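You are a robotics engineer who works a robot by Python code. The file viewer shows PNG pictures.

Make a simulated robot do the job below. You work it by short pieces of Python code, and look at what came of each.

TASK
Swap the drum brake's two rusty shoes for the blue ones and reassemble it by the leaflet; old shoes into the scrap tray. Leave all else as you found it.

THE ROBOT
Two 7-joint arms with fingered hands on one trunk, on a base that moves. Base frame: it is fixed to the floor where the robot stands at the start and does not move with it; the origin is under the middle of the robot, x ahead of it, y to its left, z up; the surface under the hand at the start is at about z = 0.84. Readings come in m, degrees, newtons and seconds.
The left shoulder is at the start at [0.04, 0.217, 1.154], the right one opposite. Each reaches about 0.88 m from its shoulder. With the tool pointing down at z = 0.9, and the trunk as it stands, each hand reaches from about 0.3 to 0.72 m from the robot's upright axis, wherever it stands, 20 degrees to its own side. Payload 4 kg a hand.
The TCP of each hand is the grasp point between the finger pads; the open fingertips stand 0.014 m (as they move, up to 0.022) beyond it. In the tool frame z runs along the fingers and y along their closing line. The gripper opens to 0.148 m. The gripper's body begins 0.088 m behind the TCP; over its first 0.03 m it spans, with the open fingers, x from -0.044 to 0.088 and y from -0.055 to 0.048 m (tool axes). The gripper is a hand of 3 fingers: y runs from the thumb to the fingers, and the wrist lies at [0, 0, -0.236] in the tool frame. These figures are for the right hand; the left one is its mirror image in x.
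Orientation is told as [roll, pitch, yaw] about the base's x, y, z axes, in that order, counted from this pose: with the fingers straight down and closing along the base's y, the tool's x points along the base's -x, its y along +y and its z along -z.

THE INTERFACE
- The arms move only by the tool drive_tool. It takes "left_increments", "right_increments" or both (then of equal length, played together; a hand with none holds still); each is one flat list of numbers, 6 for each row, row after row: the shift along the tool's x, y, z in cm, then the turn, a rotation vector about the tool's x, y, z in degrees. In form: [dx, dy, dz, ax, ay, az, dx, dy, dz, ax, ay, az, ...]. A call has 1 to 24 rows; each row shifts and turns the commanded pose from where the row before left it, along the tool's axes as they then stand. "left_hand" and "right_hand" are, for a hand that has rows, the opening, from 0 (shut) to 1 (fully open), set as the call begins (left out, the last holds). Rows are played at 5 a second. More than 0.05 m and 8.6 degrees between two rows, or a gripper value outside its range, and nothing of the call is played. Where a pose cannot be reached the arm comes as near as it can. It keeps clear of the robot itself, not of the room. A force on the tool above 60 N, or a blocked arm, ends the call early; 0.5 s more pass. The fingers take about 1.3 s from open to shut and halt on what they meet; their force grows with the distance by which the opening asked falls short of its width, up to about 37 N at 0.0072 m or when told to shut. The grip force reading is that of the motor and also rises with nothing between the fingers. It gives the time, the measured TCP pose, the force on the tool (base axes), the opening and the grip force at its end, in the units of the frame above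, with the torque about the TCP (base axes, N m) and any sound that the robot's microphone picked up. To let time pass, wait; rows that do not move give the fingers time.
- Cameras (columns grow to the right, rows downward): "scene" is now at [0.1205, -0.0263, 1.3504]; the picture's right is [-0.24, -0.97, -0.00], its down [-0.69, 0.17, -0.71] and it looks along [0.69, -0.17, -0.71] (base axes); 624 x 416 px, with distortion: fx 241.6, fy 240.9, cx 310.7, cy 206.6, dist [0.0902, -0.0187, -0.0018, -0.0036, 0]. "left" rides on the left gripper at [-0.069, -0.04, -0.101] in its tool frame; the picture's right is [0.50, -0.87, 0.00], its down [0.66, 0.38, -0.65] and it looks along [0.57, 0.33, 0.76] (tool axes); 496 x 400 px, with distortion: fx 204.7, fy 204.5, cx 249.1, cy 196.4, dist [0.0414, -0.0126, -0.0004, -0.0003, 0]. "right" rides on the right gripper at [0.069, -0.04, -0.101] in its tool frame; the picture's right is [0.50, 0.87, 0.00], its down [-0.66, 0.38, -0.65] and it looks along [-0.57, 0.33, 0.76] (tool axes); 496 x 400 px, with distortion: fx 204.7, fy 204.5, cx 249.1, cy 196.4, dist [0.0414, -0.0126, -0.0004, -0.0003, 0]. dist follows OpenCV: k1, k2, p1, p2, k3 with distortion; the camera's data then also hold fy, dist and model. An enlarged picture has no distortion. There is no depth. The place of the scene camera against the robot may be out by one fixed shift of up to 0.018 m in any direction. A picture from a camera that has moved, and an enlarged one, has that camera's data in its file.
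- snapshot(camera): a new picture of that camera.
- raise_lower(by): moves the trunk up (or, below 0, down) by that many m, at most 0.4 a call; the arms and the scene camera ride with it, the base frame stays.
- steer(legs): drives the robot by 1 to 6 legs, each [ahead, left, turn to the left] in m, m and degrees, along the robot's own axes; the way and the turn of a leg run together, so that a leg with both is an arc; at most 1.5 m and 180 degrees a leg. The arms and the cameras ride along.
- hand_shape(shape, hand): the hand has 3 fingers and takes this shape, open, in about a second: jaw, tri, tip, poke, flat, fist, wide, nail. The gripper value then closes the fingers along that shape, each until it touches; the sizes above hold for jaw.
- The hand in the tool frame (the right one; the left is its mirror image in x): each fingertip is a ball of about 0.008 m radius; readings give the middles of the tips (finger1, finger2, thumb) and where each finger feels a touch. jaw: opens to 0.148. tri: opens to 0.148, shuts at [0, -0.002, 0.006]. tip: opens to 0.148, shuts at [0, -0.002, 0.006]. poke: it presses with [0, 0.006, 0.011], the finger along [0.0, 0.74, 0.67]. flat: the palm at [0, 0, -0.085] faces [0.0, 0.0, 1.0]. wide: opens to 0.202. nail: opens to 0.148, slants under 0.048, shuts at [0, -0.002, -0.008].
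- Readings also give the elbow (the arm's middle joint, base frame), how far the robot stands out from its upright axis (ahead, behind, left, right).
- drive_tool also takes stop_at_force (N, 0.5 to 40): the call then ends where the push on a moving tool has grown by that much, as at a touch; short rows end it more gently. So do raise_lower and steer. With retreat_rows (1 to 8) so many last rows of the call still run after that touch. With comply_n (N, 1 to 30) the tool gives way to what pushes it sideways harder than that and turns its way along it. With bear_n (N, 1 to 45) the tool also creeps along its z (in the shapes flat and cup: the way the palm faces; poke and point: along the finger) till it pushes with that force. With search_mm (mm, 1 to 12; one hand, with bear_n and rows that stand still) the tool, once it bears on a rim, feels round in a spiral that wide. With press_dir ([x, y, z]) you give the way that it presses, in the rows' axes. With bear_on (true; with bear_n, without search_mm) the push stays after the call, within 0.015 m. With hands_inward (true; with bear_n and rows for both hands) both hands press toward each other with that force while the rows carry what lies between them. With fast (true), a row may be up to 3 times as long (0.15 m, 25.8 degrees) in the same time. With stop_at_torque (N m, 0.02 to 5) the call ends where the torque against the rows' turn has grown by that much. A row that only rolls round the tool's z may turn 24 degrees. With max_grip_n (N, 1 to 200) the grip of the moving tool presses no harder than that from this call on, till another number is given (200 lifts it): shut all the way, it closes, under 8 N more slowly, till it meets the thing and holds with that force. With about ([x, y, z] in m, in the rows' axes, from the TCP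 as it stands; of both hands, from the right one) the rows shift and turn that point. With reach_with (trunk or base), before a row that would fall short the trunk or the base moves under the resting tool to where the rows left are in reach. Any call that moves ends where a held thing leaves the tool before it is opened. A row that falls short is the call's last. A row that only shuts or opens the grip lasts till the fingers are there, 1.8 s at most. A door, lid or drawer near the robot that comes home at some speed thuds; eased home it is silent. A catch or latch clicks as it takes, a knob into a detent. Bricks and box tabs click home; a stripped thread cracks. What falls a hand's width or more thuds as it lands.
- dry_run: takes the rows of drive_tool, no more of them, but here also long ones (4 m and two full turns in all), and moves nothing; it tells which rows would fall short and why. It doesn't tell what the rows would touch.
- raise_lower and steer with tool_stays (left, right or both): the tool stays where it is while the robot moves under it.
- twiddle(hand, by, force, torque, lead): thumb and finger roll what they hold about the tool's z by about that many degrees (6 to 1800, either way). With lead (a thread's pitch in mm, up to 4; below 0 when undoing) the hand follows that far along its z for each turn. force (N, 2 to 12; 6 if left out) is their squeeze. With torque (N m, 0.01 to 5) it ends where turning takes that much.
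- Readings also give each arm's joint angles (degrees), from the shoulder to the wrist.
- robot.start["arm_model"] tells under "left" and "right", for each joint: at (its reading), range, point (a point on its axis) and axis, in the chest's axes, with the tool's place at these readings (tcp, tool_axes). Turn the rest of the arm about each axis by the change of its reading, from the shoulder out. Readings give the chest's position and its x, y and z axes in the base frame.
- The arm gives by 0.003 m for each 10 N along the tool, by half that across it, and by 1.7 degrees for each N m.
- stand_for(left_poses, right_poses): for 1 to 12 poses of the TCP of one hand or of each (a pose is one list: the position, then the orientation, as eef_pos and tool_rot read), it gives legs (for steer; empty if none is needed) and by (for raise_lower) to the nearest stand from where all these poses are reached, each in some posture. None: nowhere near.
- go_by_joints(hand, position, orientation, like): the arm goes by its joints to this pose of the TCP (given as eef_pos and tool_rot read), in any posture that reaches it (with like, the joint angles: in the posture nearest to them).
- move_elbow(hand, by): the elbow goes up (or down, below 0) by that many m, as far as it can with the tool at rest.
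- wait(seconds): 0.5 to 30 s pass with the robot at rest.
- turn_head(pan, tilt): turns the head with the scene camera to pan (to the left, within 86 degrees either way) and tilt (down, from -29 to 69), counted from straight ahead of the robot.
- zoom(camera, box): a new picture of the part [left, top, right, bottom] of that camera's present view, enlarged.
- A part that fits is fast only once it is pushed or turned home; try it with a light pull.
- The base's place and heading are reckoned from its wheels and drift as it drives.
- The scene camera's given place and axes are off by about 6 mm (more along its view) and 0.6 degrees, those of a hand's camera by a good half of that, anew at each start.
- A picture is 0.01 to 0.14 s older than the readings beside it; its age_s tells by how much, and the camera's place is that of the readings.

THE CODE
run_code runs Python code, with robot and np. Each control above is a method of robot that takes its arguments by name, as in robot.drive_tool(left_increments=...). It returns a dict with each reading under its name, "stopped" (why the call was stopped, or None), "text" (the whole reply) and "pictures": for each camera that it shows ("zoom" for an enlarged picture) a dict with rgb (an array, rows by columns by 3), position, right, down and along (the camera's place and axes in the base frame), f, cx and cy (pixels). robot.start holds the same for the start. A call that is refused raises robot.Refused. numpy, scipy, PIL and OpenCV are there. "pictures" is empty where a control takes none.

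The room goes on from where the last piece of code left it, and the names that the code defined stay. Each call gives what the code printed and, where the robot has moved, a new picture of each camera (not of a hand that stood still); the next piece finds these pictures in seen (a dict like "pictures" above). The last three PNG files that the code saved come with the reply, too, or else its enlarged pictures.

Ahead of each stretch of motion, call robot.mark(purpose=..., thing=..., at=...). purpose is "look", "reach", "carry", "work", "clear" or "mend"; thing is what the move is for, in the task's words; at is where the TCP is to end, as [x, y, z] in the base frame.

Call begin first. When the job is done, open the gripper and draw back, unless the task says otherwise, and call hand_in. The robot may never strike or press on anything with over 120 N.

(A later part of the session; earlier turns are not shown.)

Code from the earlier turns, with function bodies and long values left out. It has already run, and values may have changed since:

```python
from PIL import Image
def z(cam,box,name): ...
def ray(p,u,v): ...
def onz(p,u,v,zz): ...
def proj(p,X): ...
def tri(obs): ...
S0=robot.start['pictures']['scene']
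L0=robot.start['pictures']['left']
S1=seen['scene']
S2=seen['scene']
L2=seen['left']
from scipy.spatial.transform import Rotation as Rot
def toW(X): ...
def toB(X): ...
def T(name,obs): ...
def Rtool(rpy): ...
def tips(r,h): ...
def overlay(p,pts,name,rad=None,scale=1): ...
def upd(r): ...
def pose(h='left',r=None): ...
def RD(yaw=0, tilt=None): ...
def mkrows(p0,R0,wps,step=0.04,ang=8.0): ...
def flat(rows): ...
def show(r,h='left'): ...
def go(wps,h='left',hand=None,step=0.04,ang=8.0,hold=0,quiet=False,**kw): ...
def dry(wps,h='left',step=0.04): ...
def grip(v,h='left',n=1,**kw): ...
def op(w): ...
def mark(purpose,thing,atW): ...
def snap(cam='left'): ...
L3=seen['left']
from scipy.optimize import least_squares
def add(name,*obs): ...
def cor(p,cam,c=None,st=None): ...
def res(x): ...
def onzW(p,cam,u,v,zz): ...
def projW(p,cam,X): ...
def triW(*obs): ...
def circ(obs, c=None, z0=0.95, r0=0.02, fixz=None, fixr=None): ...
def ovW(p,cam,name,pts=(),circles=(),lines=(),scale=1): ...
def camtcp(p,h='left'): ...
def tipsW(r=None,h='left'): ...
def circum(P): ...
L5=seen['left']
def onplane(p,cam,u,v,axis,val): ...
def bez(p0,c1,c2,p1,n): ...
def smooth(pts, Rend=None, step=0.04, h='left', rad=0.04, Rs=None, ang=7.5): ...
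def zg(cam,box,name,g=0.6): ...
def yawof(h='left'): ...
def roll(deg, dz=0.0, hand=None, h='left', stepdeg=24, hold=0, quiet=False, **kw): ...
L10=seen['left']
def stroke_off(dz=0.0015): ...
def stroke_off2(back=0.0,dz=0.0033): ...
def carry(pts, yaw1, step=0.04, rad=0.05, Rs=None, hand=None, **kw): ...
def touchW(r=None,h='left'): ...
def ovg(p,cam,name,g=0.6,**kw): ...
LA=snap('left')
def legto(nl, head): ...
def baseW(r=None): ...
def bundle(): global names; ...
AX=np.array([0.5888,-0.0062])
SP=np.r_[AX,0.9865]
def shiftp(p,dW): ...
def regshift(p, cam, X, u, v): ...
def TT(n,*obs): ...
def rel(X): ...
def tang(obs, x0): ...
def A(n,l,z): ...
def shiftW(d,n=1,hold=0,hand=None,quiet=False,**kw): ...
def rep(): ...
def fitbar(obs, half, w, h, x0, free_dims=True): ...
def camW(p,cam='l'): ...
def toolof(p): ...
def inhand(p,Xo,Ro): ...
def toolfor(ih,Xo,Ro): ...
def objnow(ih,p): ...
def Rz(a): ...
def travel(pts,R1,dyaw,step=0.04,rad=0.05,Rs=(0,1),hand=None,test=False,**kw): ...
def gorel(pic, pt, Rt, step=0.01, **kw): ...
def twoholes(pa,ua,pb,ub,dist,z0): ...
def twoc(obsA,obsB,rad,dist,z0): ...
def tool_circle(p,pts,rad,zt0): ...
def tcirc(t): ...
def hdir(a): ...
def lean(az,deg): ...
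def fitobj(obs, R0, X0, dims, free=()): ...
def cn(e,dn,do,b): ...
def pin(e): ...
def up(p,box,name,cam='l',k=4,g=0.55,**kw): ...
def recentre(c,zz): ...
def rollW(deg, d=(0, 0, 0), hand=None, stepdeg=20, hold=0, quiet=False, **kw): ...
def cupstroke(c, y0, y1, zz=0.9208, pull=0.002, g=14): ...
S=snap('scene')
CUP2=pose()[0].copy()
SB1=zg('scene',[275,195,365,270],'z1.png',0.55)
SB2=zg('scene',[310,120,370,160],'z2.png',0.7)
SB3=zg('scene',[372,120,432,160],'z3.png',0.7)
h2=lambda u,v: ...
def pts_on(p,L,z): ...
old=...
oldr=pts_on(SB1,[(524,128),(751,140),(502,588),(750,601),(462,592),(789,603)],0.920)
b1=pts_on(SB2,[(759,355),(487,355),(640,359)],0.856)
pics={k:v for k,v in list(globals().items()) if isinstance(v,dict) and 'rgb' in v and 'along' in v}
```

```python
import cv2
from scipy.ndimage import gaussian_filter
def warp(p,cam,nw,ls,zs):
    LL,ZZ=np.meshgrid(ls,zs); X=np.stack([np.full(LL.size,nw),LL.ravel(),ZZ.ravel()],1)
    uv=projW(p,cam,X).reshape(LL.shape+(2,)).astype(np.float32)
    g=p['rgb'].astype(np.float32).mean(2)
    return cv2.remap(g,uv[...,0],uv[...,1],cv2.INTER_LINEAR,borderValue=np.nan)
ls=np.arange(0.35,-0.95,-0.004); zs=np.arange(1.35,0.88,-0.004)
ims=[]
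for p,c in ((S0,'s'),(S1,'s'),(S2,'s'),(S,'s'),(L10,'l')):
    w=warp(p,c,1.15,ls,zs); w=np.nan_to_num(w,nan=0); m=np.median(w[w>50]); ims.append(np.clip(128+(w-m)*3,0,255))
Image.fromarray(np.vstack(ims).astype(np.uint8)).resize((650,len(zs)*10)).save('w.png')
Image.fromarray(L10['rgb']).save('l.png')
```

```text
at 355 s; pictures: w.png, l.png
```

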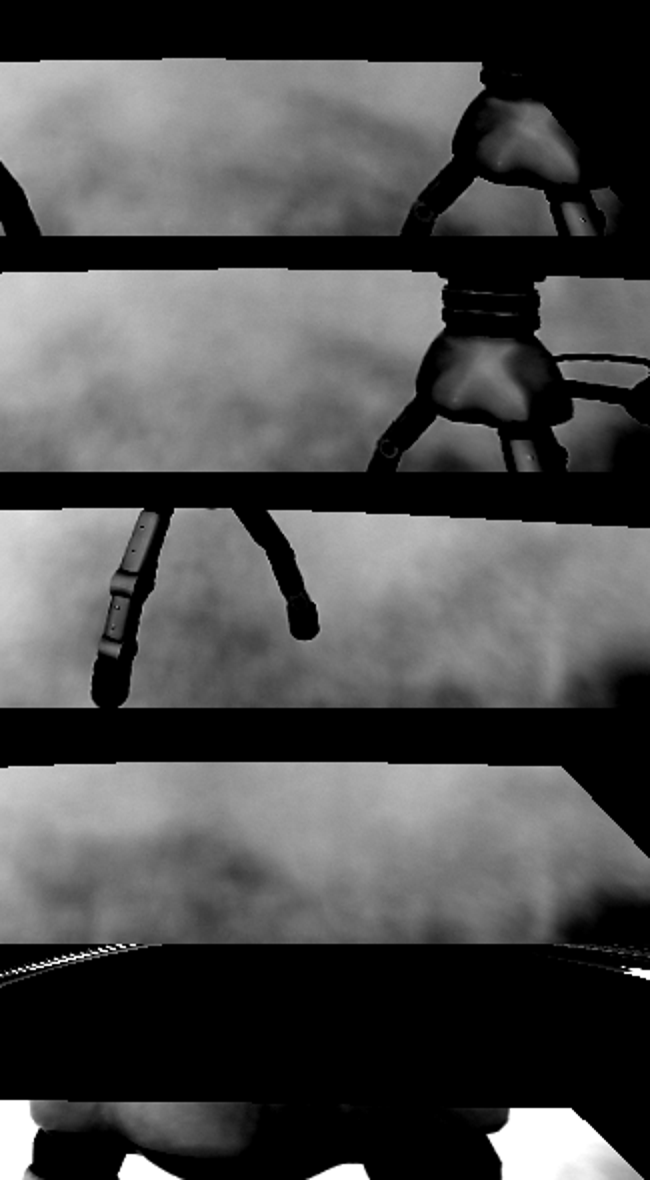

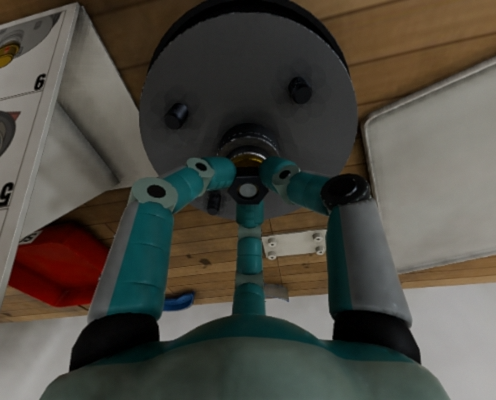

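```python
def hp(w): 
    w=np.log(np.nan_to_num(w,nan=100)+1); return gaussian_filter(w,1.2)-gaussian_filter(w,7)
ref=S
for other,nm in ((S0,'S0'),(S1,'S1')):
    out=[]
    for nw in np.arange(1.08,1.6,0.02):
        # fixed pixel window in ref
        vv,uu=np.mgrid[55:122,290:400].astype(np.float32)
        c=cor(ref,'s'); P=[]
        o,_=ray(c,300,100); o=toW(o)
        if 'DD' not in globals():
            DD=np.array([toW(ray(c,float(u),float(v))[1]) for u,v in zip(uu.ravel(),vv.ravel())])
        X=o+DD*((nw-o[0])/DD[:,0])[:,None]
        uv=projW(other,'s',X).reshape(uu.shape+(2,)).astype(np.float32)
        b=cv2.remap(other['rgb'].astype(np.float32).mean(2),uv[...,0],uv[...,1],cv2.INTER_LINEAR,borderValue=np.nan)
        a=ref['rgb'].astype(np.float32).mean(2)[55:122,290:400]
        A_,B_=hp(a)[6:-6,6:-6],hp(b)[6:-6,6:-6]
        out.append((round(nw,2),round(float(np.corrcoef(A_.ravel(),B_.ravel())[0,1]),2)))
    print(nm,out)
```

```text
S0 [(np.float64(1.08), -0.02), (np.float64(1.1), 0.08), (np.float64(1.12), 0.19), (np.float64(1.14), 0.29), (np.float64(1.16), 0.38), (np.float64(1.18), 0.44), (np.float64(1.2), 0.49), (np.float64(1.22), 0.51), (np.float64(1.24), 0.51), (np.float64(1.26), 0.5), (np.float64(1.28), 0.47), (np.float64(1.3), 0.42), (np.float64(1.32), 0.33), (np.float64(1.34), 0.25), (np.float64(1.36), 0.2), (np.float64(1.38), 0.17), (np.float64(1.4), 0.17), (np.float64(1.42), 0.17), (np.float64(1.44), 0.17), (np.float64(1.46), 0.18), (np.float64(1.48), 0.19), (np.float64(1.5), 0.2), (np.float64(1.52), 0.21), (np.float64(1.54), 0.22), (np.float64(1.56), 0.23), (np.float64(1.58), 0.24)]
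S1 [(np.float64(1.08), 0.04), (np.float64(1.1), 0.14), (np.float64(1.12), 0.25), (np.float64(1.14), 0.35), (np.float64(1.16), 0.43), (np.float64(1.18), 0.49), (np.float64(1.2), 0.52), (np.float64(1.22), 0.53), (np.float64(1.24), 0.51), (np.float64(1.26), 0.46), (np.float64(1.28), 0.37), (np.float64(1.3), 0.26), (np.float64(1.32), 0.19), (np.float64(1.34), 0.15), (np.float64(1.36), 0.13), (np.float64(1.38), 0.13), (np.float64(1.4), 0.12), (np.float64(1.42), 0.12), (np.float64(1.44), 0.13), (np.float64(1.46), 0.14), (np.float64(1.48), 0.15), (np.float64(1.5), 0.16), (np.float64(1.52), 0.18), (np.float64(1.54), 0.18), (np.float64(1.56), 0.19), (np.float64(1.58), 0.19)]
at 355 s; pictures: none, as the robot has not moved
```

```python
def toolray(p,u,v):
    pt,Rt=toolof(p); o,d=ray(cor(p,'l'),u,v); return Rt.T@(toW(o)-pt),Rt.T@toW(d)
def onfinger(p,u,v,which,off):
    o,d=toolray(p,u,v)
    e=np.array([0,-1,0.]) if which=='t' else np.array([-0.866,0.5,0])
    nrm=np.array([-1,0,0.]) if which=='t' else np.array([-0.5,-0.866,0])
    t=(off-o@nrm)/(d@nrm); X=o+t*d; return np.round([X@e,-X[2]],4)
for nm,uv in (('L knuckle',(155,190)),('L mid',(202,167)),('L base',(120,330)),('R knuckle',(347,187)),('R mid',(284,176))):
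    print(nm,[(w,off,onfinger(L10,*uv,w,off).tolist()) for w in ('t','f') for off in (0.009,0.012)])
im=Image.fromarray(L10['rgb']).crop((100,130,400,360)).resize((1200,920),Image.LANCZOS); im.save('l.png')
print([k for k,v in pics.items() if v is not None and v['f']>=400 and toW(v['position'])[2]<1.3])
```

```text
L knuckle [('t', 0.009, [-0.0994, -0.0521]), ('t', 0.012, [-0.0927, -0.0446]), ('f', 0.009, [0.048, 0.0403]), ('f', 0.012, [0.0477, 0.0434])]
L mid [('t', 0.009, [-0.0405, -0.0473]), ('t', 0.012, [-0.0366, -0.04]), ('f', 0.009, [0.0331, 0.0111]), ('f', 0.012, [0.0334, 0.0155])]
L base [('t', 0.009, [-0.0605, 0.0732]), ('t', 0.012, [-0.0556, 0.0748]), ('f', 0.009, [0.0395, 0.0886]), ('f', 0.012, [0.0396, 0.0895])]
R knuckle [('t', 0.009, [0.0517, 0.0412]), ('t', 0.012, [0.0513, 0.0443]), ('f', 0.009, [-0.1169, -0.067]), ('f', 0.012, [-0.1095, -0.059])]
R mid [('t', 0.009, [0.0281, 0.0163]), ('t', 0.012, [0.0289, 0.0205]), ('f', 0.009, [-0.0274, -0.0237]), ('f', 0.012, [-0.0242, -0.0177])]
['Ra', 'Rb', 'L3a', 'L3b', 'L4a', 'L5a', 'P', 'L7a', 'L8a', 'L9a', 'L10a', 'L10b', 'L10c', 'L10d', 'L13a', 'L14a', 'L14b', 'L15a', 'L16a', 'L16b', 'L16c', 'L17a', 'L18a', 'L19a', 'L20a', 'L21a', 'L21b', 'L22a', 'LBa', 'L23a', 'L24a', 'L25a', 'L27a', 'L27b', 'L27c', 'L27d', 'La', 'Lb', 'Lc', 'Ld', 'L27e', 'L28a', 'L28b', 'L28c', 'La2', 'L29a', 'L29b', 'L30a', 'L30b', 'L31', 'L32', 'L33', 'L33a', 'L33b', 'L34', 'L34a', 'L34b', 'L34c', 'L35a', 'L35b', 'L36a', 'L36b', 'L37', 'L38', 'L38a', 'L38b', 'L38c', 'L39', 'L40', 'L41', 'L41f', 'L42f', 'L42g', 'L43', 'L44', 'L45', 'L46', 'L46a', 'L46b', 'L47', 'L47a', 'L47b', 'L48', 'L49', 'L50', 'L51', 'L52', 'L53', 'L54', 'L55', 'L56', 'L57', 'L58', 'L59', 'L59a', 'L59b', 'L60', 'L61', 'L62', 'L63', 'L65', 'L66', 'L67', 'L68', 'L69', 'L70',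 'L71', 'L72', 'L73', 'L74', 'L80', 'L81']
at 355 s; pictures: l.png
```

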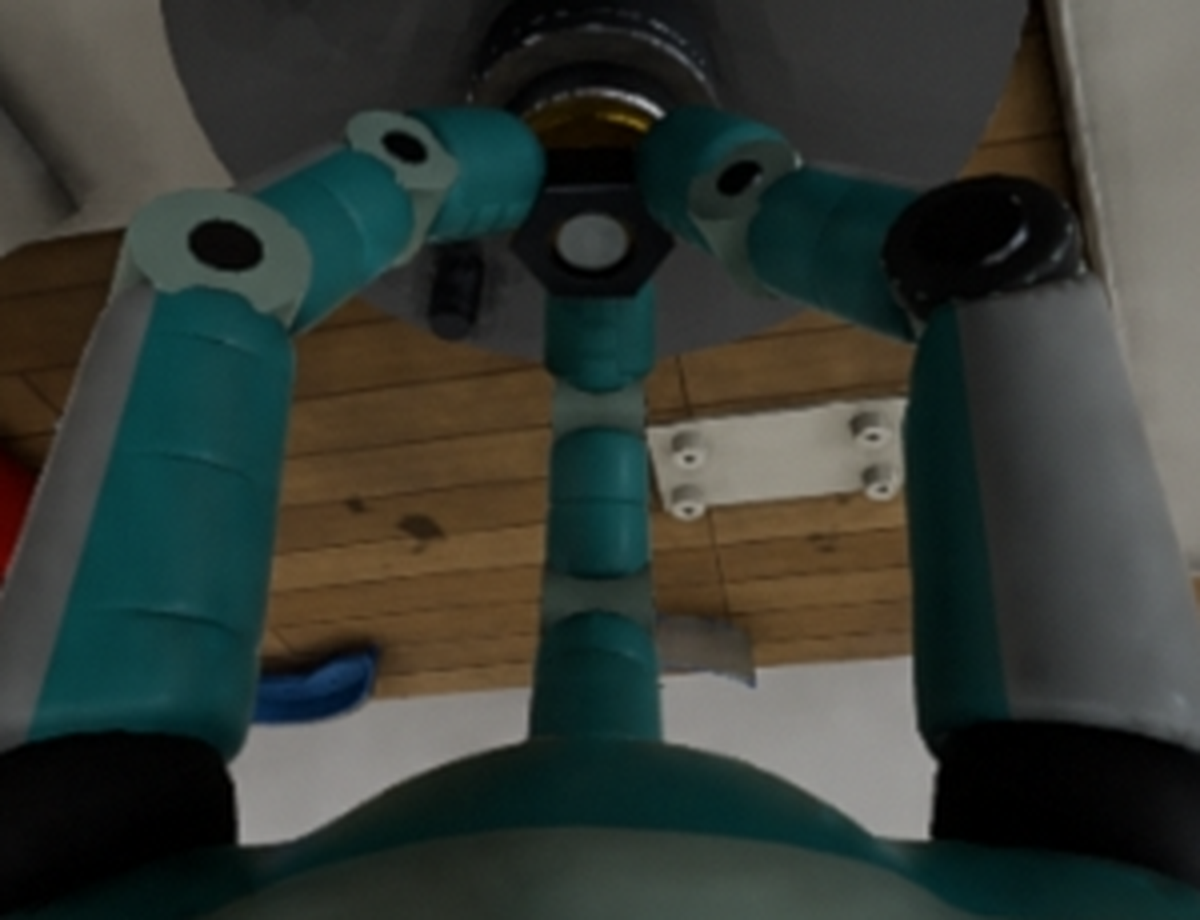

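```python
R90=snap('right'); S90=snap('scene')
def gam(p,g=0.6): return (255*(p['rgb']/255.)**g).astype(np.uint8)
Image.fromarray(gam(R90)).resize((992,800),Image.LANCZOS).save('r.png')
Image.fromarray(np.hstack([gam(L0),gam(L2)])).resize((1488,600),Image.LANCZOS).save('l.png')
S91=zg('scene',[290,240,590,416],'s.png',0.55)
print(toW(R90['position']),toW(R90['along']))
```

```text
[ 0.0409 -0.5188  1.3993] [ 0.6335 -0.1616 -0.7567]
at 355 s; pictures: r.png, l.png, s.png
```

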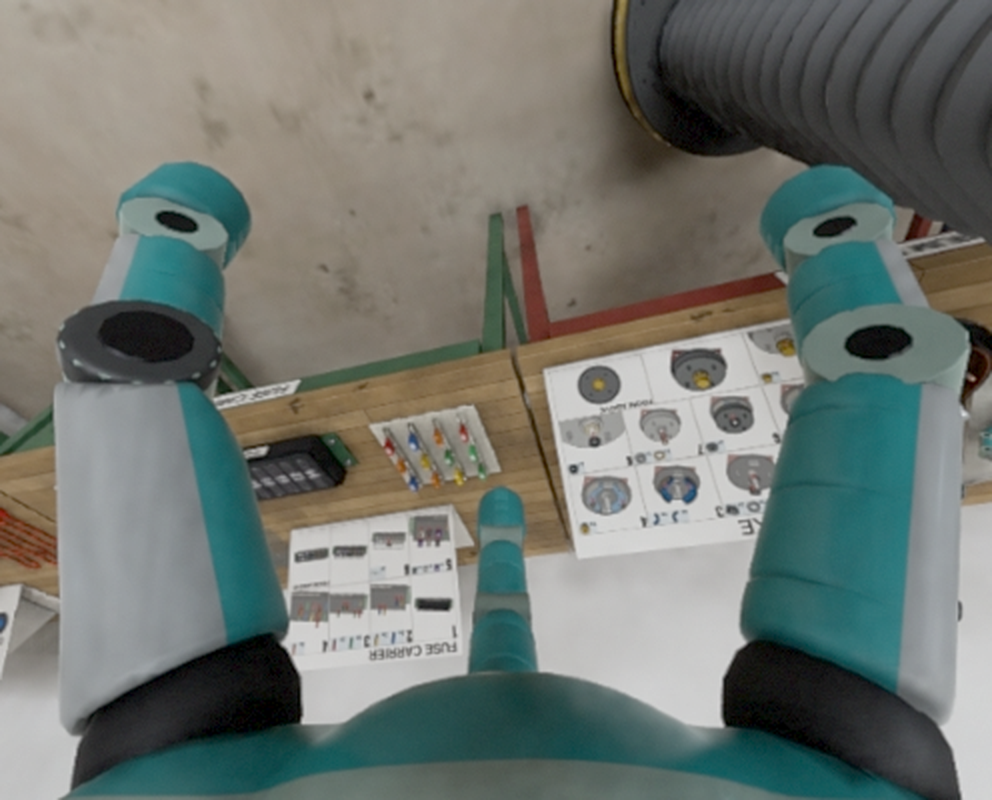

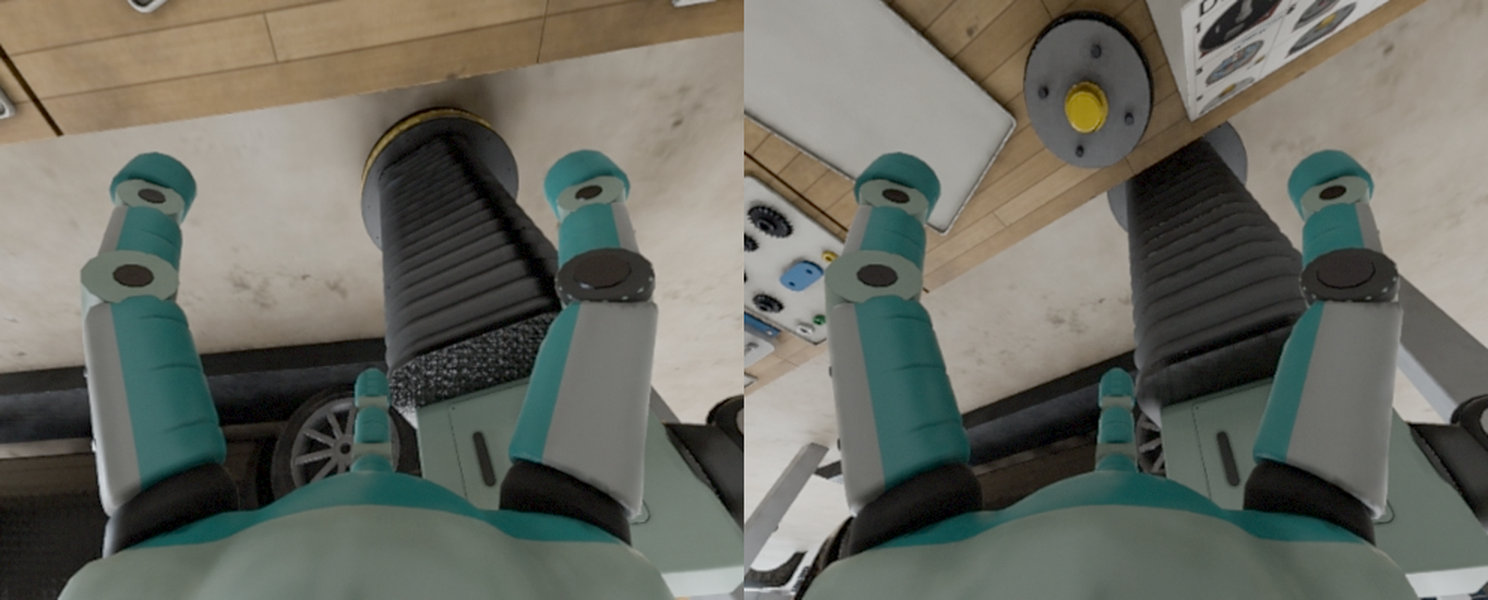

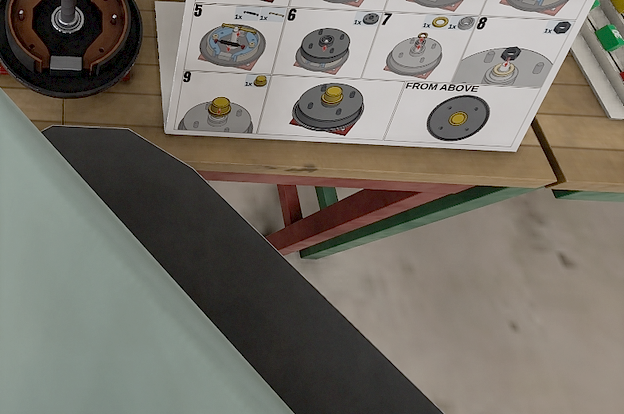

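```python
print('runway',[onzW(L0,'l',u/1.5,v/1.5,0.0).round(2) for u,v in ((20,372),(250,352),(380,340))])
print('runway2',[onzW(L2,'l',(u-744)/1.5,v/1.5,0.0).round(2) for u,v in ((960,420),(1130,350))])
# the post's edges as rays
for u,v in ((1410,290),(1400,380),(1480,450),(1485,365)):
    o,d=ray(cor(L2,'l'),(u-744)/1.5,v/1.5); o,d=toW(o),toW(d); print([ (o+d*(z-o[2])/d[2]).round(2) for z in (0,0.5,1.0)])
print('legs',[ (toW(onz(R90,u/2,v/2,0.0))).round(3) for u,v in ((522,207),(497,214))])
print('edge',[ (toW(onz(R90,u/2,v/2,0.84))).round(3) for u,v in ((560,343),(770,296))])
print('edge s',[onzW(S91,'s',u,v,0.84).round(3) for u,v in ((230,165),(400,175),(555,183))])
print('disc',[ (toW(onz(R90,u/2,v/2,0.1))).round(3) for u,v in ((612,20),(625,100),(680,152),(730,155))], baseW())
Image.fromarray(gam(L2,0.5)).crop((346,140,496,400)).resize((600,1040),Image.LANCZOS).save('l.png')
```

```text
runway [array([-0.96,  2.7 ,  0.  ]), array([-0.97,  1.14,  0.  ]), array([-0.96,  0.3 ,  0.  ])]
runway2 [array([-1.03,  2.55,  0.  ]), array([-0.94,  0.71,  0.  ])]
[array([-1.28, -1.01,  0.  ]), array([-0.61, -0.69,  0.5 ]), array([ 0.05, -0.37,  1.  ])]
[array([-2.32, -0.96, -0.  ]), array([-1.3 , -0.66,  0.5 ]), array([-0.27, -0.36,  1.  ])]
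[array([-4.18, -1.68,  0.  ]), array([-2.51, -1.13,  0.5 ]), array([-0.84, -0.58,  1.  ])]
[array([-2.41, -1.5 ,  0.  ]), array([-1.35, -1.01,  0.5 ]), array([-0.29, -0.52,  1.  ])]
legs [array([ 0.464, -0.546,  0.   ]), array([ 0.465, -0.63 ,  0.   ])]
edge [array([ 0.43 , -0.514,  0.84 ]), array([ 0.426, -0.202,  0.84 ])]
edge s [array([ 0.439, -0.209,  0.84 ]), array([ 0.441, -0.408,  0.84 ]), array([ 0.444, -0.586,  0.84 ])]
disc [array([ 0.09 , -0.258,  0.1  ]), array([ 0.249, -0.236,  0.1  ]), array([ 0.406, -0.095,  0.1  ]), array([0.449, 0.037, 0.1  ])] [  0.1359   0.0033 -44.4   ]
at 355 s; pictures: l.png
```

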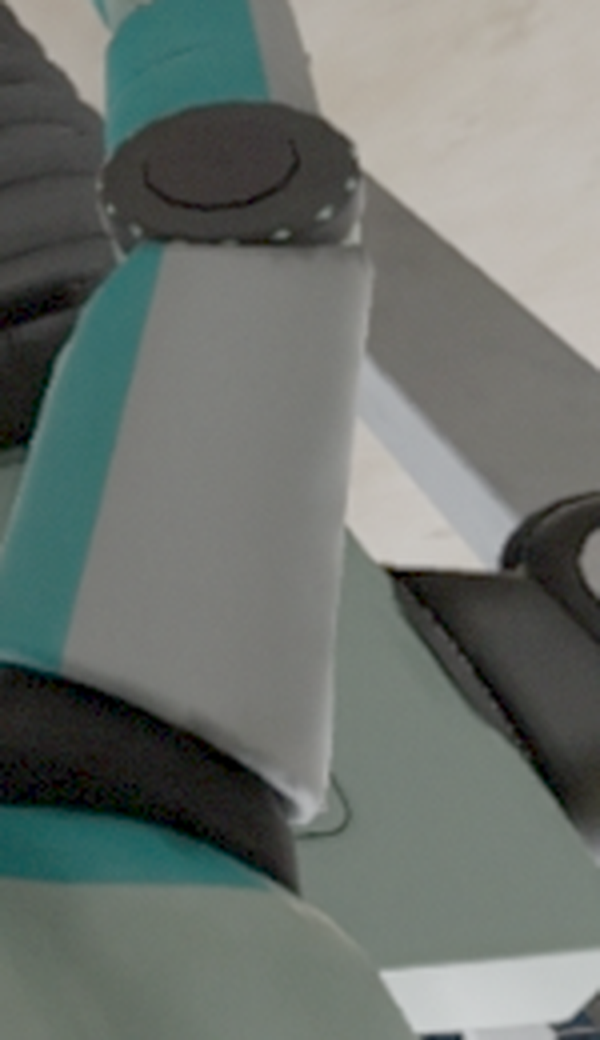

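```python
Image.fromarray(np.vstack([np.hstack([gam(L3,0.5),gam(L5,0.5)]),np.hstack([gam(LA,0.5),gam(L0,0.5)])])).resize((1488,1200),Image.LANCZOS).save('l.png')
```

```text
at 355 s; pictures: l.png
```

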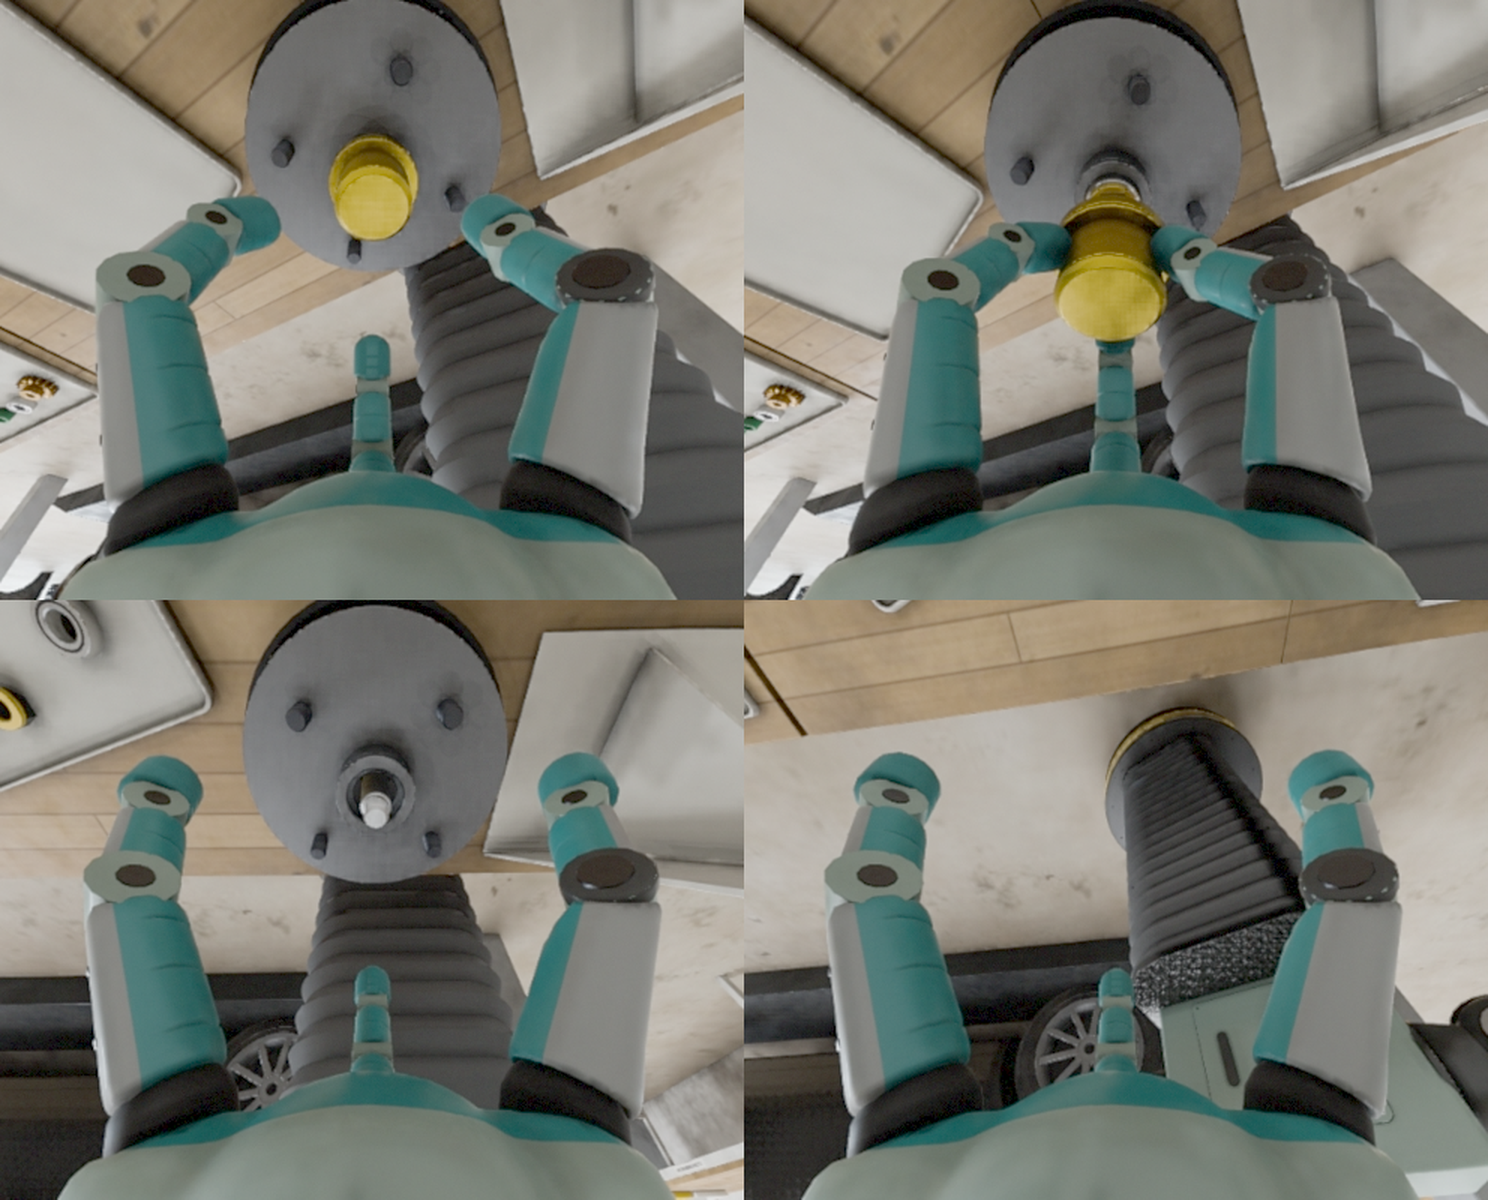

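```python
print('post foot',onzW(L5,'l',(1392-744)/1.5,258/1.5,0).round(2),onzW(L5,'l',(1350-744)/1.5,274/1.5,0).round(2),onzW(LA,'l',499/1.5,(935-600)/1.5,0).round(2))
print('leaflet foot',onzW(LA,'l',484/1.5,(853-600)/1.5,0.845).round(4),onzW(LA,'l',544/1.5,(631-600)/1.5,0.843).round(4),'wedge',onzW(LA,'l',652/1.5,(648-600)/1.5,0.843).round(4))
S92=zg('scene',[345,160,435,295],'s.png',0.8); print(S92['rgb'].shape)
```

```text
post foot [-0.6 -0.7  0. ] [-0.61 -0.54  0.  ] [-0.6 -0.7  0. ]
leaflet foot [ 0.4761 -0.1362  0.845 ] [ 0.6676 -0.1348  0.843 ] wedge [ 0.657  -0.2201  0.843 ]
(414, 624, 3)
at 355 s; pictures: s.png
```

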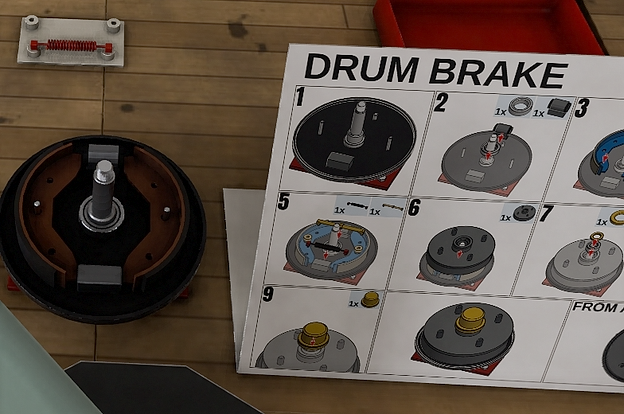

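```python
mark('clear','right hold-down cup',[CUP2[0]-0.02,CUP2[1]-0.05,0.97])
grip(op(0.028),n=1)
p,R=pose()
r=travel([[p[0],p[1],0.92],[p[0]-0.03,p[1]-0.07,0.98]],R,0,rad=0.03)
TR=A(0.001,-0.069,0.922); RR=RD(120,lean(90,7))
mark('reach','right rusty shoe',TR)
upd(robot.hand_shape(shape='jaw',hand='left'))
pts=[[0.68,0.0,1.02],[TR[0]+0.015,TR[1]+0.003,1.015],[TR[0],TR[1]+0.002,0.99],[TR[0],TR[1],0.955]]
print(travel(pts,RR,120-yawof(),rad=0.035,Rs=(0,0.7),test=True))
r=travel(pts,RR,120-yawof(),rad=0.035,Rs=(0,0.7),hand=op(0.036),hold=1); rep()
```

```text
left t 356.9 W [0.7978 0.2297 0.8605] rpy [ -0.1   0.1 128.4] F [-0.3 -0.5 -0.7] M [ 0.01 -0.02 -0.04] w 0.0283 g 0.1 stop None
    {'left_mean force': [-0.21, 0.02, 0.1], 'right_mean force': [-0.27, -0.04, -0.05], "left joints allow a turn about the tool's z of": [230.0, -110.0]}
left t 358.5 W [0.7676 0.1596 0.9808] rpy [ -0.1   0.2 128.4] F [-0.4  0.3 -0.2] M [-0.01 -0.01  0.  ] w 0.0283 g 0.0 stop None
    {"left joints allow a turn about the tool's z of": [240.0, -100.0]}
every row is in reach
left fingertips at the last pose, as now bent (base frame): [[0.463, -0.235, 0.942], [0.481, -0.373, 0.957], [0.593, -0.289, 0.943]]
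left t 362.7 W [ 0.5903 -0.0748  0.9542] rpy [  3.4   6.  120.4] F [-0.   0.5  0.1] M [0.01 0.   0.01] w 0.0348 g 0.0 stop None
    {"left joints allow a turn about the tool's z of": [310.0, -80.0]}
tips [[-0.0206, -0.0569, 0.9471], [0.0012, -0.0939, 0.9514], [0.024, -0.0555, 0.9465]] touch []
at 363 s; pictures: scene, left
```

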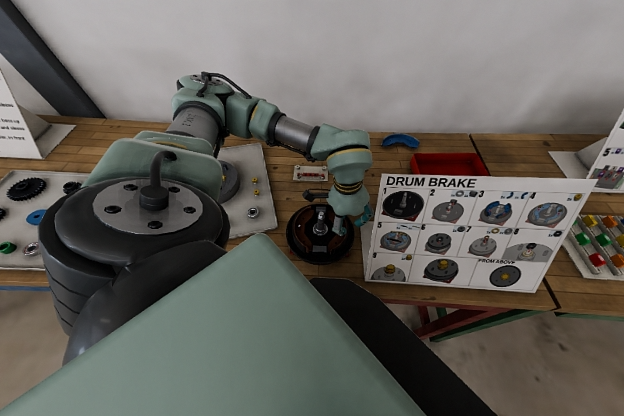

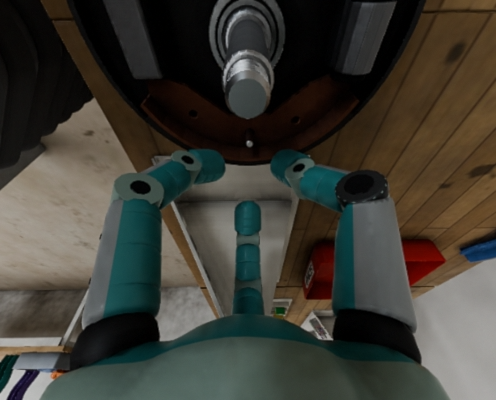

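```python
L93=zg('left',[130,40,370,180],'z.png',0.5)
ovg(L93,'l','z.png',0.5,pts=[A(0.0016,-0.0579,0.921),A(0.0016,-0.0579,0.905),A(0.034,-0.0493,0.905),A(-0.040,-0.043,0.905),SP],circles=[(AX[0],AX[1],0.920,0.0718),(AX[0],AX[1],0.920,0.080)],scale=2)
L93b=zg('left',[205,110,295,180],'z2.png',0.5)
S93=zg('scene',[315,175,395,255],'s.png',0.7)
```

```text
at 363 s; pictures: z.png, z2.png, s.png
```

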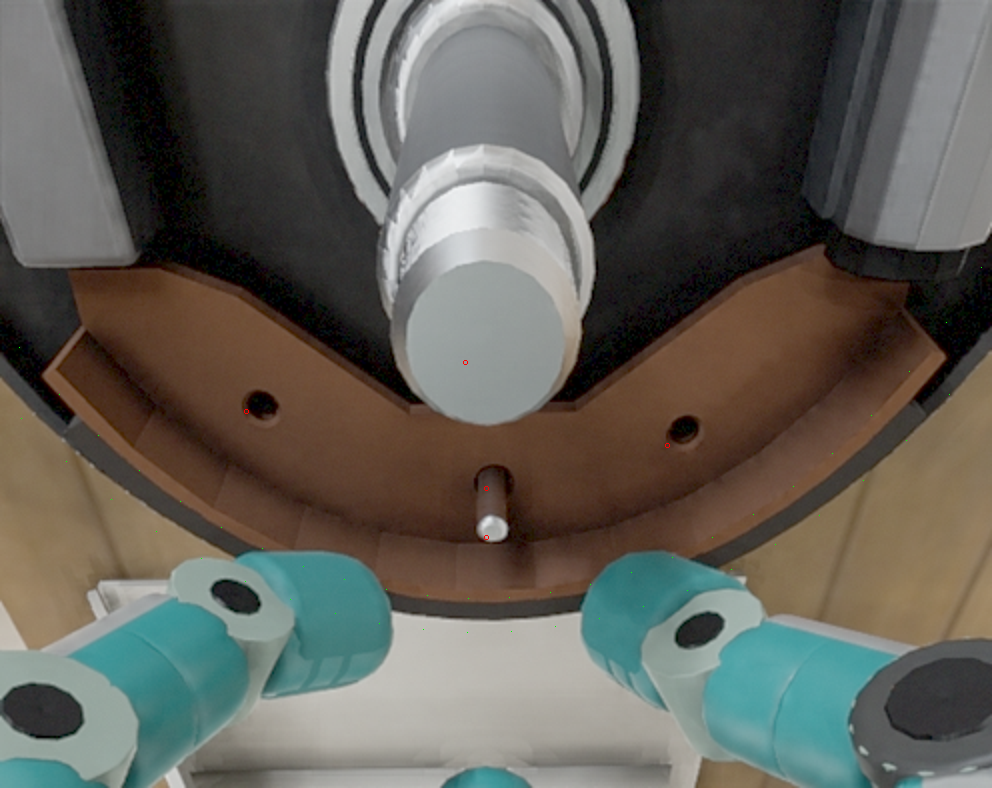

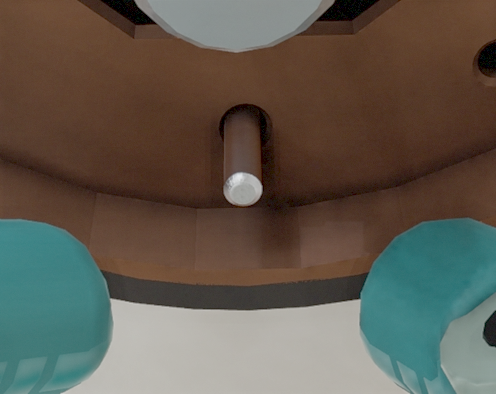

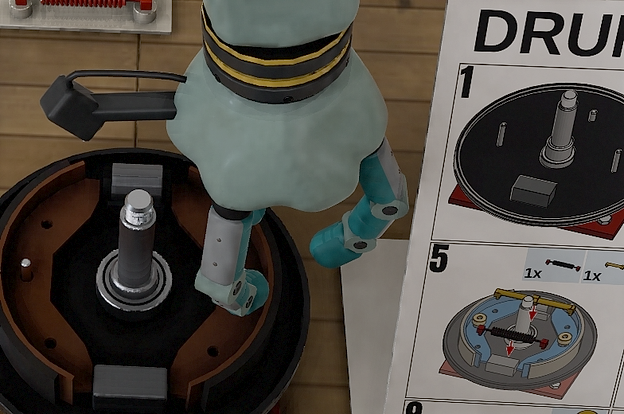

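```python
q=shiftp(L93,regshift(L93,'l',A(0.0016,-0.0579,0.921),*h2(492,528)))
print('reg',regshift(L93,'l',A(0.0016,-0.0579,0.921),*h2(492,528)))
def onl(p,L,z,f=h2): return np.array([onzW(p,'l',*f(*uv),z) for uv in L])
for nm,Ls,z in (('holes',[(261,405),(493,483),(685,430)],0.905),('web',[(411,412),(577,410),(238,295),(742,291),(70,270),(907,285),(85,330),(903,311)],0.905),('rim ends in/out',[(53,367),(44,374),(938,348),(946,357)],0.920),('rim mid',[(492,589),(492,602),(492,618)],0.920),('spindle',[(486,341)],0.9865)):
    print(nm,rel(onl(q,Ls,z)).tolist())
print('tool',rel(toolof(q)[0]),rel(toolof(L93)[0]),rel(pose()[0]))
print('hole',rel(onl(L93b,[(219,127),(272,127),(245,104)],0.905,lambda u,v:(u,v))),'pin',rel(onl(L93b,[(223,188),(263,188)],0.921,lambda u,v:(u,v))))
```

```text
reg [-0.0009 -0.0013  0.0008]
holes [[-0.0384, -0.0436, 0.905], [0.0019, -0.0586, 0.905], [0.036, -0.0482, 0.905]]
web [[-0.0125, -0.0449, 0.905], [0.0165, -0.0445, 0.905], [-0.0385, -0.0257, 0.905], [0.0411, -0.0251, 0.905], [-0.0637, -0.0221, 0.905], [0.067, -0.0242, 0.905], [-0.0645, -0.0311, 0.905], [0.0677, -0.0281, 0.905]]
rim ends in/out [[-0.0644, -0.0306, 0.92], [-0.0661, -0.0317, 0.92], [0.0679, -0.0278, 0.92], [0.0696, -0.0291, 0.92]]
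rim mid [[0.0016, -0.0716, 0.92], [0.0016, -0.0746, 0.92], [0.0017, -0.0784, 0.92]]
spindle [[0.0006, -0.0001, 0.9865]]
tool [ 0.0001 -0.0712  0.9547] [ 0.001  -0.0699  0.9538] [ 0.0015 -0.0686  0.9542]
hole [[-0.0007 -0.0567  0.905 ]
 [ 0.0068 -0.0567  0.905 ]
 [ 0.003  -0.0532  0.905 ]] pin [[-0.     -0.0562  0.921 ]
 [ 0.0052 -0.0562  0.921 ]]
at 363 s; pictures: none, as the robot has not moved
```

```python
OLDR=dict(holes=rel(onl(q,[(261,405),(493,483),(685,430)],0.905)))
p0,R0_=toolof(q)   # true pose relative to the brake
d=A(0.0016,-0.0680,0.9545)-p0; d[2]=0
r=shiftW(d+[0,0,-0.016],n=2,quiet=True)
r=shiftW([0,0,-0.0165],n=4,stop_at_force=4); rep()
if True:
    r=shiftW([0,-0.0018,0],n=1,hand=op(0.006),max_grip_n=25,hold=5); rep()
L94=zg('left',[130,60,370,240],'z.png',0.5)
```

```text
left t 364.9 W [ 0.5908 -0.0733  0.9218] rpy [  3.4   6.  120.4] F [-0.1  0.6  0.8] M [ 0.01  0.01 -0.01] w 0.0348 g 0.1 stop None
    {"left joints allow a turn about the tool's z of": [320.0, -80.0]}
tips [[-0.0202, -0.0554, 0.9147], [0.0016, -0.0925, 0.919], [0.0245, -0.054, 0.9141]] touch []
left t 366.2 W [ 0.5894 -0.0754  0.9215] rpy [  3.5   6.1 120.4] F [-2.6 -1.9  0.2] M [ 0.04 -0.    0.08] w 0.0145 g 25.3 stop None
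    {'left_mean force': [-2.0, -0.85, -0.09], 'left_touch': [[-0.0032, -0.0015, 0.004], [0.0082, 0.0036, 0.0036], [0.0023, -0.0038, 0.0021]], 'right_mean force': [-0.08, 0.03, -0.04], "left joints allow a turn about the tool's z of": [320.0, -80.0]}
tips [[-0.0018, -0.0661, 0.9202], [0.0006, -0.0834, 0.9182], [0.0063, -0.0663, 0.9206]] touch [[0.0003, -0.0662, 0.9171], [0.0016, -0.0785, 0.919], [0.005, -0.0695, 0.9194]]
at 366 s; pictures: scene, left, z.png
```

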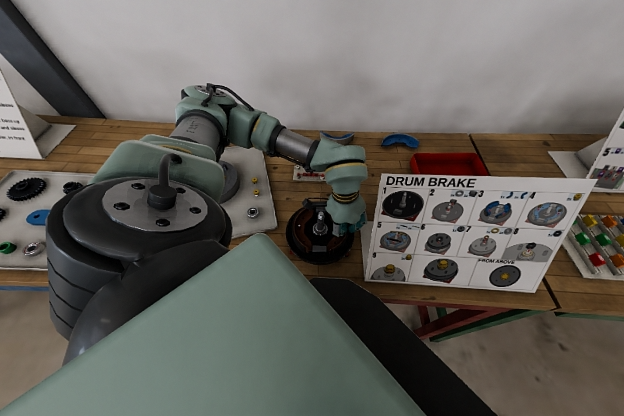

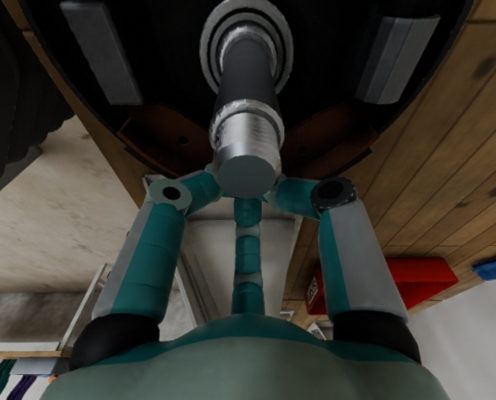

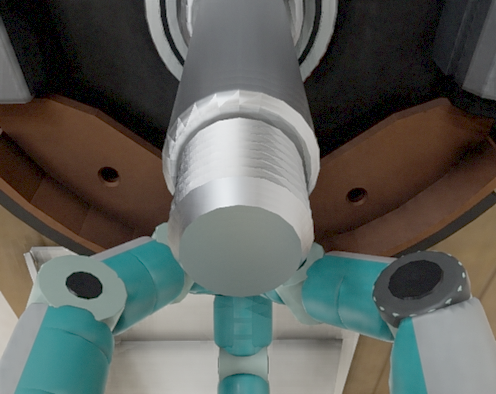

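```python
r=grip(op(0.006),n=2,max_grip_n=3); rep()
r=shiftW([0,0,-0.0042],n=3,stop_at_force=7); rep()
r=grip(0.0,n=1,max_grip_n=30); rep()
```

```text
left t 367.2 W [ 0.5893 -0.075   0.922 ] rpy [  3.5   6.1 120.4] F [-1.7 -2.  -0.1] M [0.02 0.02 0.  ] w 0.015 g 3.4 stop None
    {'left_mean force': [-3.54, -1.66, -0.16], 'left_touch': [[-0.0053, 0.001, 0.0034], [0.0079, 0.005, 0.0048], [0.0061, -0.0076, 0.0045]], 'right_mean force': [-0.05, 0.12, 0.18], "left joints allow a turn about the tool's z of": [320.0, -80.0]}
tips [[-0.0046, -0.0652, 0.9197], [-0.0004, -0.0845, 0.9182], [0.0093, -0.0644, 0.9185]] touch [[-0.003, -0.0652, 0.9181], [0.0002, -0.0786, 0.9184], [0.0102, -0.0708, 0.9177]]
left t 368.2 W [ 0.5909 -0.0753  0.9202] rpy [  3.5   6.1 120.4] F [-1.3 -1.6  2.9] M [ 0.01 -0.01  0.03] w 0.0156 g 3.3 stop None
    {'left_touch': [[-0.0052, 0.0041, 0.0039], [0.0077, 0.0052, 0.0057], [-0.0003, -0.0119, 0.0101]], "left joints allow a turn about the tool's z of": [320.0, -80.0]}
tips [[-0.0056, -0.0639, 0.9168], [0.0022, -0.084, 0.917], [0.0137, -0.0634, 0.9148]] touch [[-0.0041, -0.0672, 0.916], [0.0015, -0.079, 0.9157], [0.0122, -0.0641, 0.9094]]
left t 369.0 W [ 0.5896 -0.0746  0.9187] rpy [  3.4   5.9 120.6] F [-3.3 -0.5  0.3] M [0.02 0.01 0.11] w 0.0146 g 30.2 stop None
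    {'left_mean force': [-2.56, -0.26, 1.57], 'left_touch': [[-0.0034, -0.0002, 0.0035], [0.0083, 0.0054, 0.0045], [0.0017, -0.0033, 0.0031]], 'right_mean force': [0.14, -0.13, 0.14], "left joints allow a turn about the tool's z of": [320.0, -80.0]}
tips [[-0.0027, -0.064, 0.9169], [0.0012, -0.0827, 0.9166], [0.0057, -0.065, 0.917]] touch [[-0.0008, -0.0658, 0.9149], [0.0003, -0.0787, 0.9154], [0.0045, -0.0685, 0.9156]]
at 369 s; pictures: scene
```

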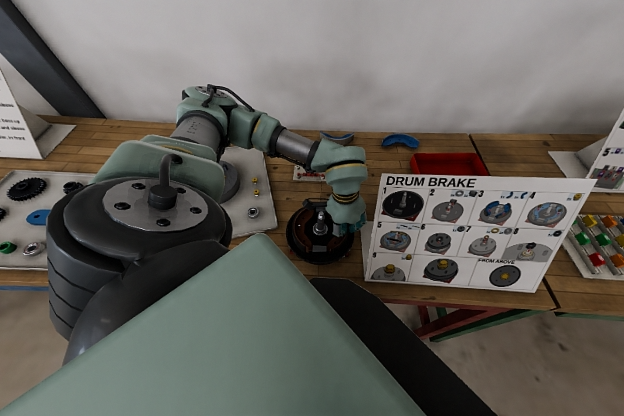

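```python
L95=zg('left',[100,60,400,260],'z0.png',0.5)
mark('carry','right rusty shoe',[0.86,-0.47,0.88])
r=shiftW([0,0,0.021],n=5,stop_at_force=12); rep()
L96=zg('left',[100,60,400,260],'z.png',0.5)
S96=zg('scene',[305,190,375,265],'s.png',0.6)
```

```text
left t 370.5 W [ 0.5893 -0.0744  0.9383] rpy [  3.5   6.1 120.4] F [-1.9  0.2 -3.2] M [-0.    0.09  0.08] w 0.0142 g 30.2 stop None
    {'left_touch': [None, [0.0073, 0.0056, 0.0036], None], "left joints allow a turn about the tool's z of": [320.0, -80.0]}
tips [[-0.0007, -0.0641, 0.9365], [-0.0006, -0.0824, 0.9349], [0.0054, -0.0648, 0.9366]] touch [[-0.0007, -0.0777, 0.9358]]
at 371 s; pictures: scene, left, z0.png, z.png, s.png
```

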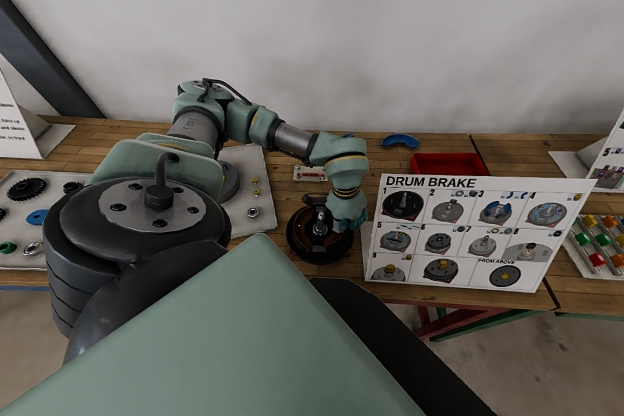

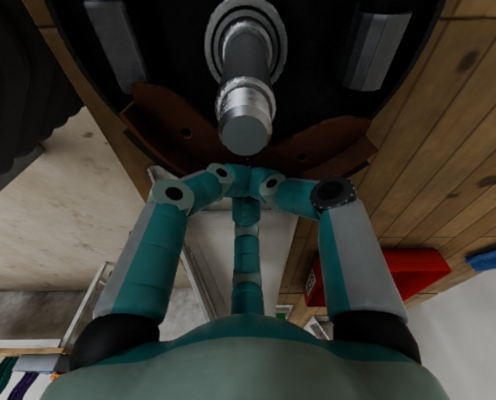

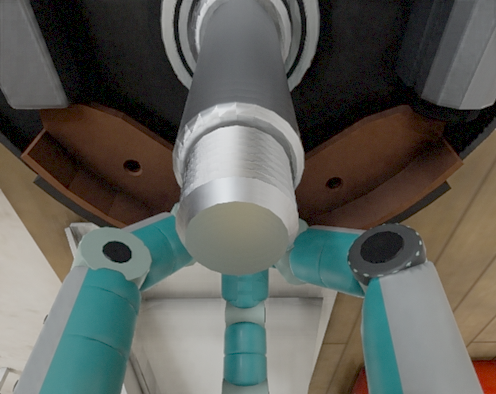

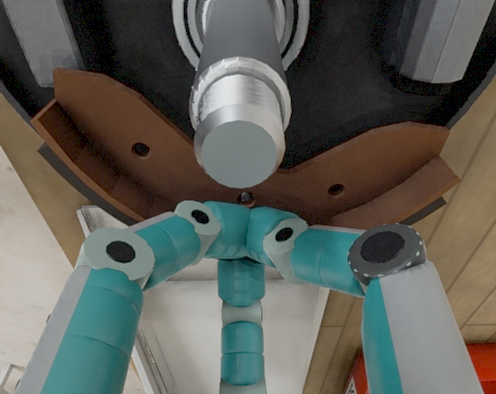

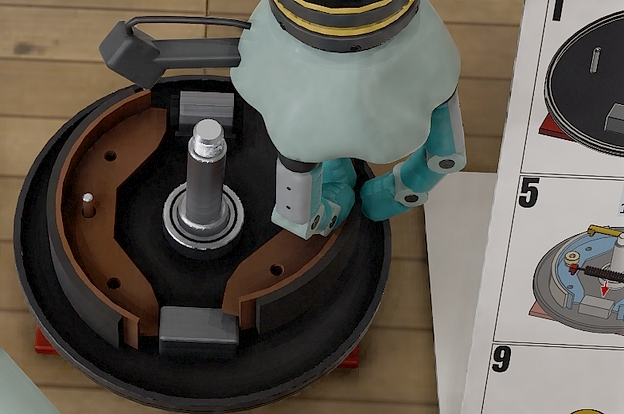

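```python
meas=dict(spring=(-0.0384,-0.0436,0),mid=(0.0019,-0.0586,0),strut=(0.036,-0.0482,0),c1=(-0.0125,-0.0449,0),c2=(0.0165,-0.0445,0),k1=(-0.0385,-0.0257,0),k2=(0.0411,-0.0251,0),r1=(-0.0644,-0.0306,0.015),r2=(0.0679,-0.0278,0.015),o1=(-0.0661,-0.0317,0.015),o2=(0.0696,-0.0291,0.015),j1=(-0.0645,-0.0311,0),j2=(0.0677,-0.0281,0))
for k,v in meas.items(): print(k,np.round(Rz(-1.2)@(np.array(v)-[0.0011,-0.0005,0]),4))
# model of the RIGHT shoe in brake axes (origin: centre, z=0 web top); the left one is its mirror image in l
SM=dict(spring=(-0.0403,-0.0425,0),mid=(0,-0.058,0),strut=(0.0339,-0.0485,0),c1=(-0.0145,-0.0442,0),c2=(0.0145,-0.0442,0),k1=(-0.0398,-0.025,0),k2=(0.0398,-0.025,0),r1=(-0.0661,-0.0287,0.015),r2=(0.0661,-0.0287,0.015),o1=(-0.0679,-0.0299,0.015),o2=(0.0679,-0.0299,0.015),j1=(-0.0661,-0.029,0),j2=(0.0661,-0.029,0),e1=(-0.0655,-0.0205,0),e2=(0.0655,-0.0205,0))
def smod(k,side): v=np.array(SM[k],float); v[1]*=(1 if side=='R' else -1); return v
def fitshoe(obs,side,X0,yaw0=0,quiet=False,prior=None):
    # obs: list of (pic,cam,{name:(u,v)}); returns origin and rotation (bench axes)
    def f(x):
        R=Rot.from_rotvec(x[3:]).as_matrix()@Rz(yaw0); out=[]
        for p,cam,d in obs:
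            P=np.array([x[:3]+R@smod(k,side) for k in d]); out+=list((projW(p,cam,P)-np.array(list(d.values()))).ravel())
        if prior is not None: out+=list(prior(x))
        return out
    s=least_squares(f,np.r_[X0,0,0,0],x_scale=[.001]*3+[.01]*3); R=Rot.from_rotvec(s.x[3:]).as_matrix()@Rz(yaw0)
    if not quiet: print('origin',rel(s.x[:3]),'rot',np.round(np.degrees(s.x[3:]),1),'mid hole',rel(s.x[:3]+R@smod('mid',side)),'res',np.round(s.fun,1).tolist())
    return s.x[:3],R
for nm,p in (('z0',L95),('z',L96)):
    Image.fromarray(gam(p,0.45)).resize((1240,985),Image.LANCZOS).save(nm+'.png')
```

```text
spring [-0.0404 -0.0423  0.    ]
mid [-0.0004 -0.0581  0.    ]
strut [ 0.0339 -0.0484  0.    ]
c1 [-0.0145 -0.0441  0.    ]
c2 [ 0.0145 -0.0443  0.    ]
k1 [-0.0401 -0.0244  0.    ]
k2 [ 0.0395 -0.0254  0.    ]
r1 [-0.0661 -0.0287  0.015 ]
r2 [ 0.0662 -0.0287  0.015 ]
o1 [-0.0678 -0.0298  0.015 ]
o2 [ 0.0679 -0.03    0.015 ]
j1 [-0.0662 -0.0292  0.    ]
j2 [ 0.066 -0.029  0.   ]
at 371 s; pictures: z0.png, z.png
```

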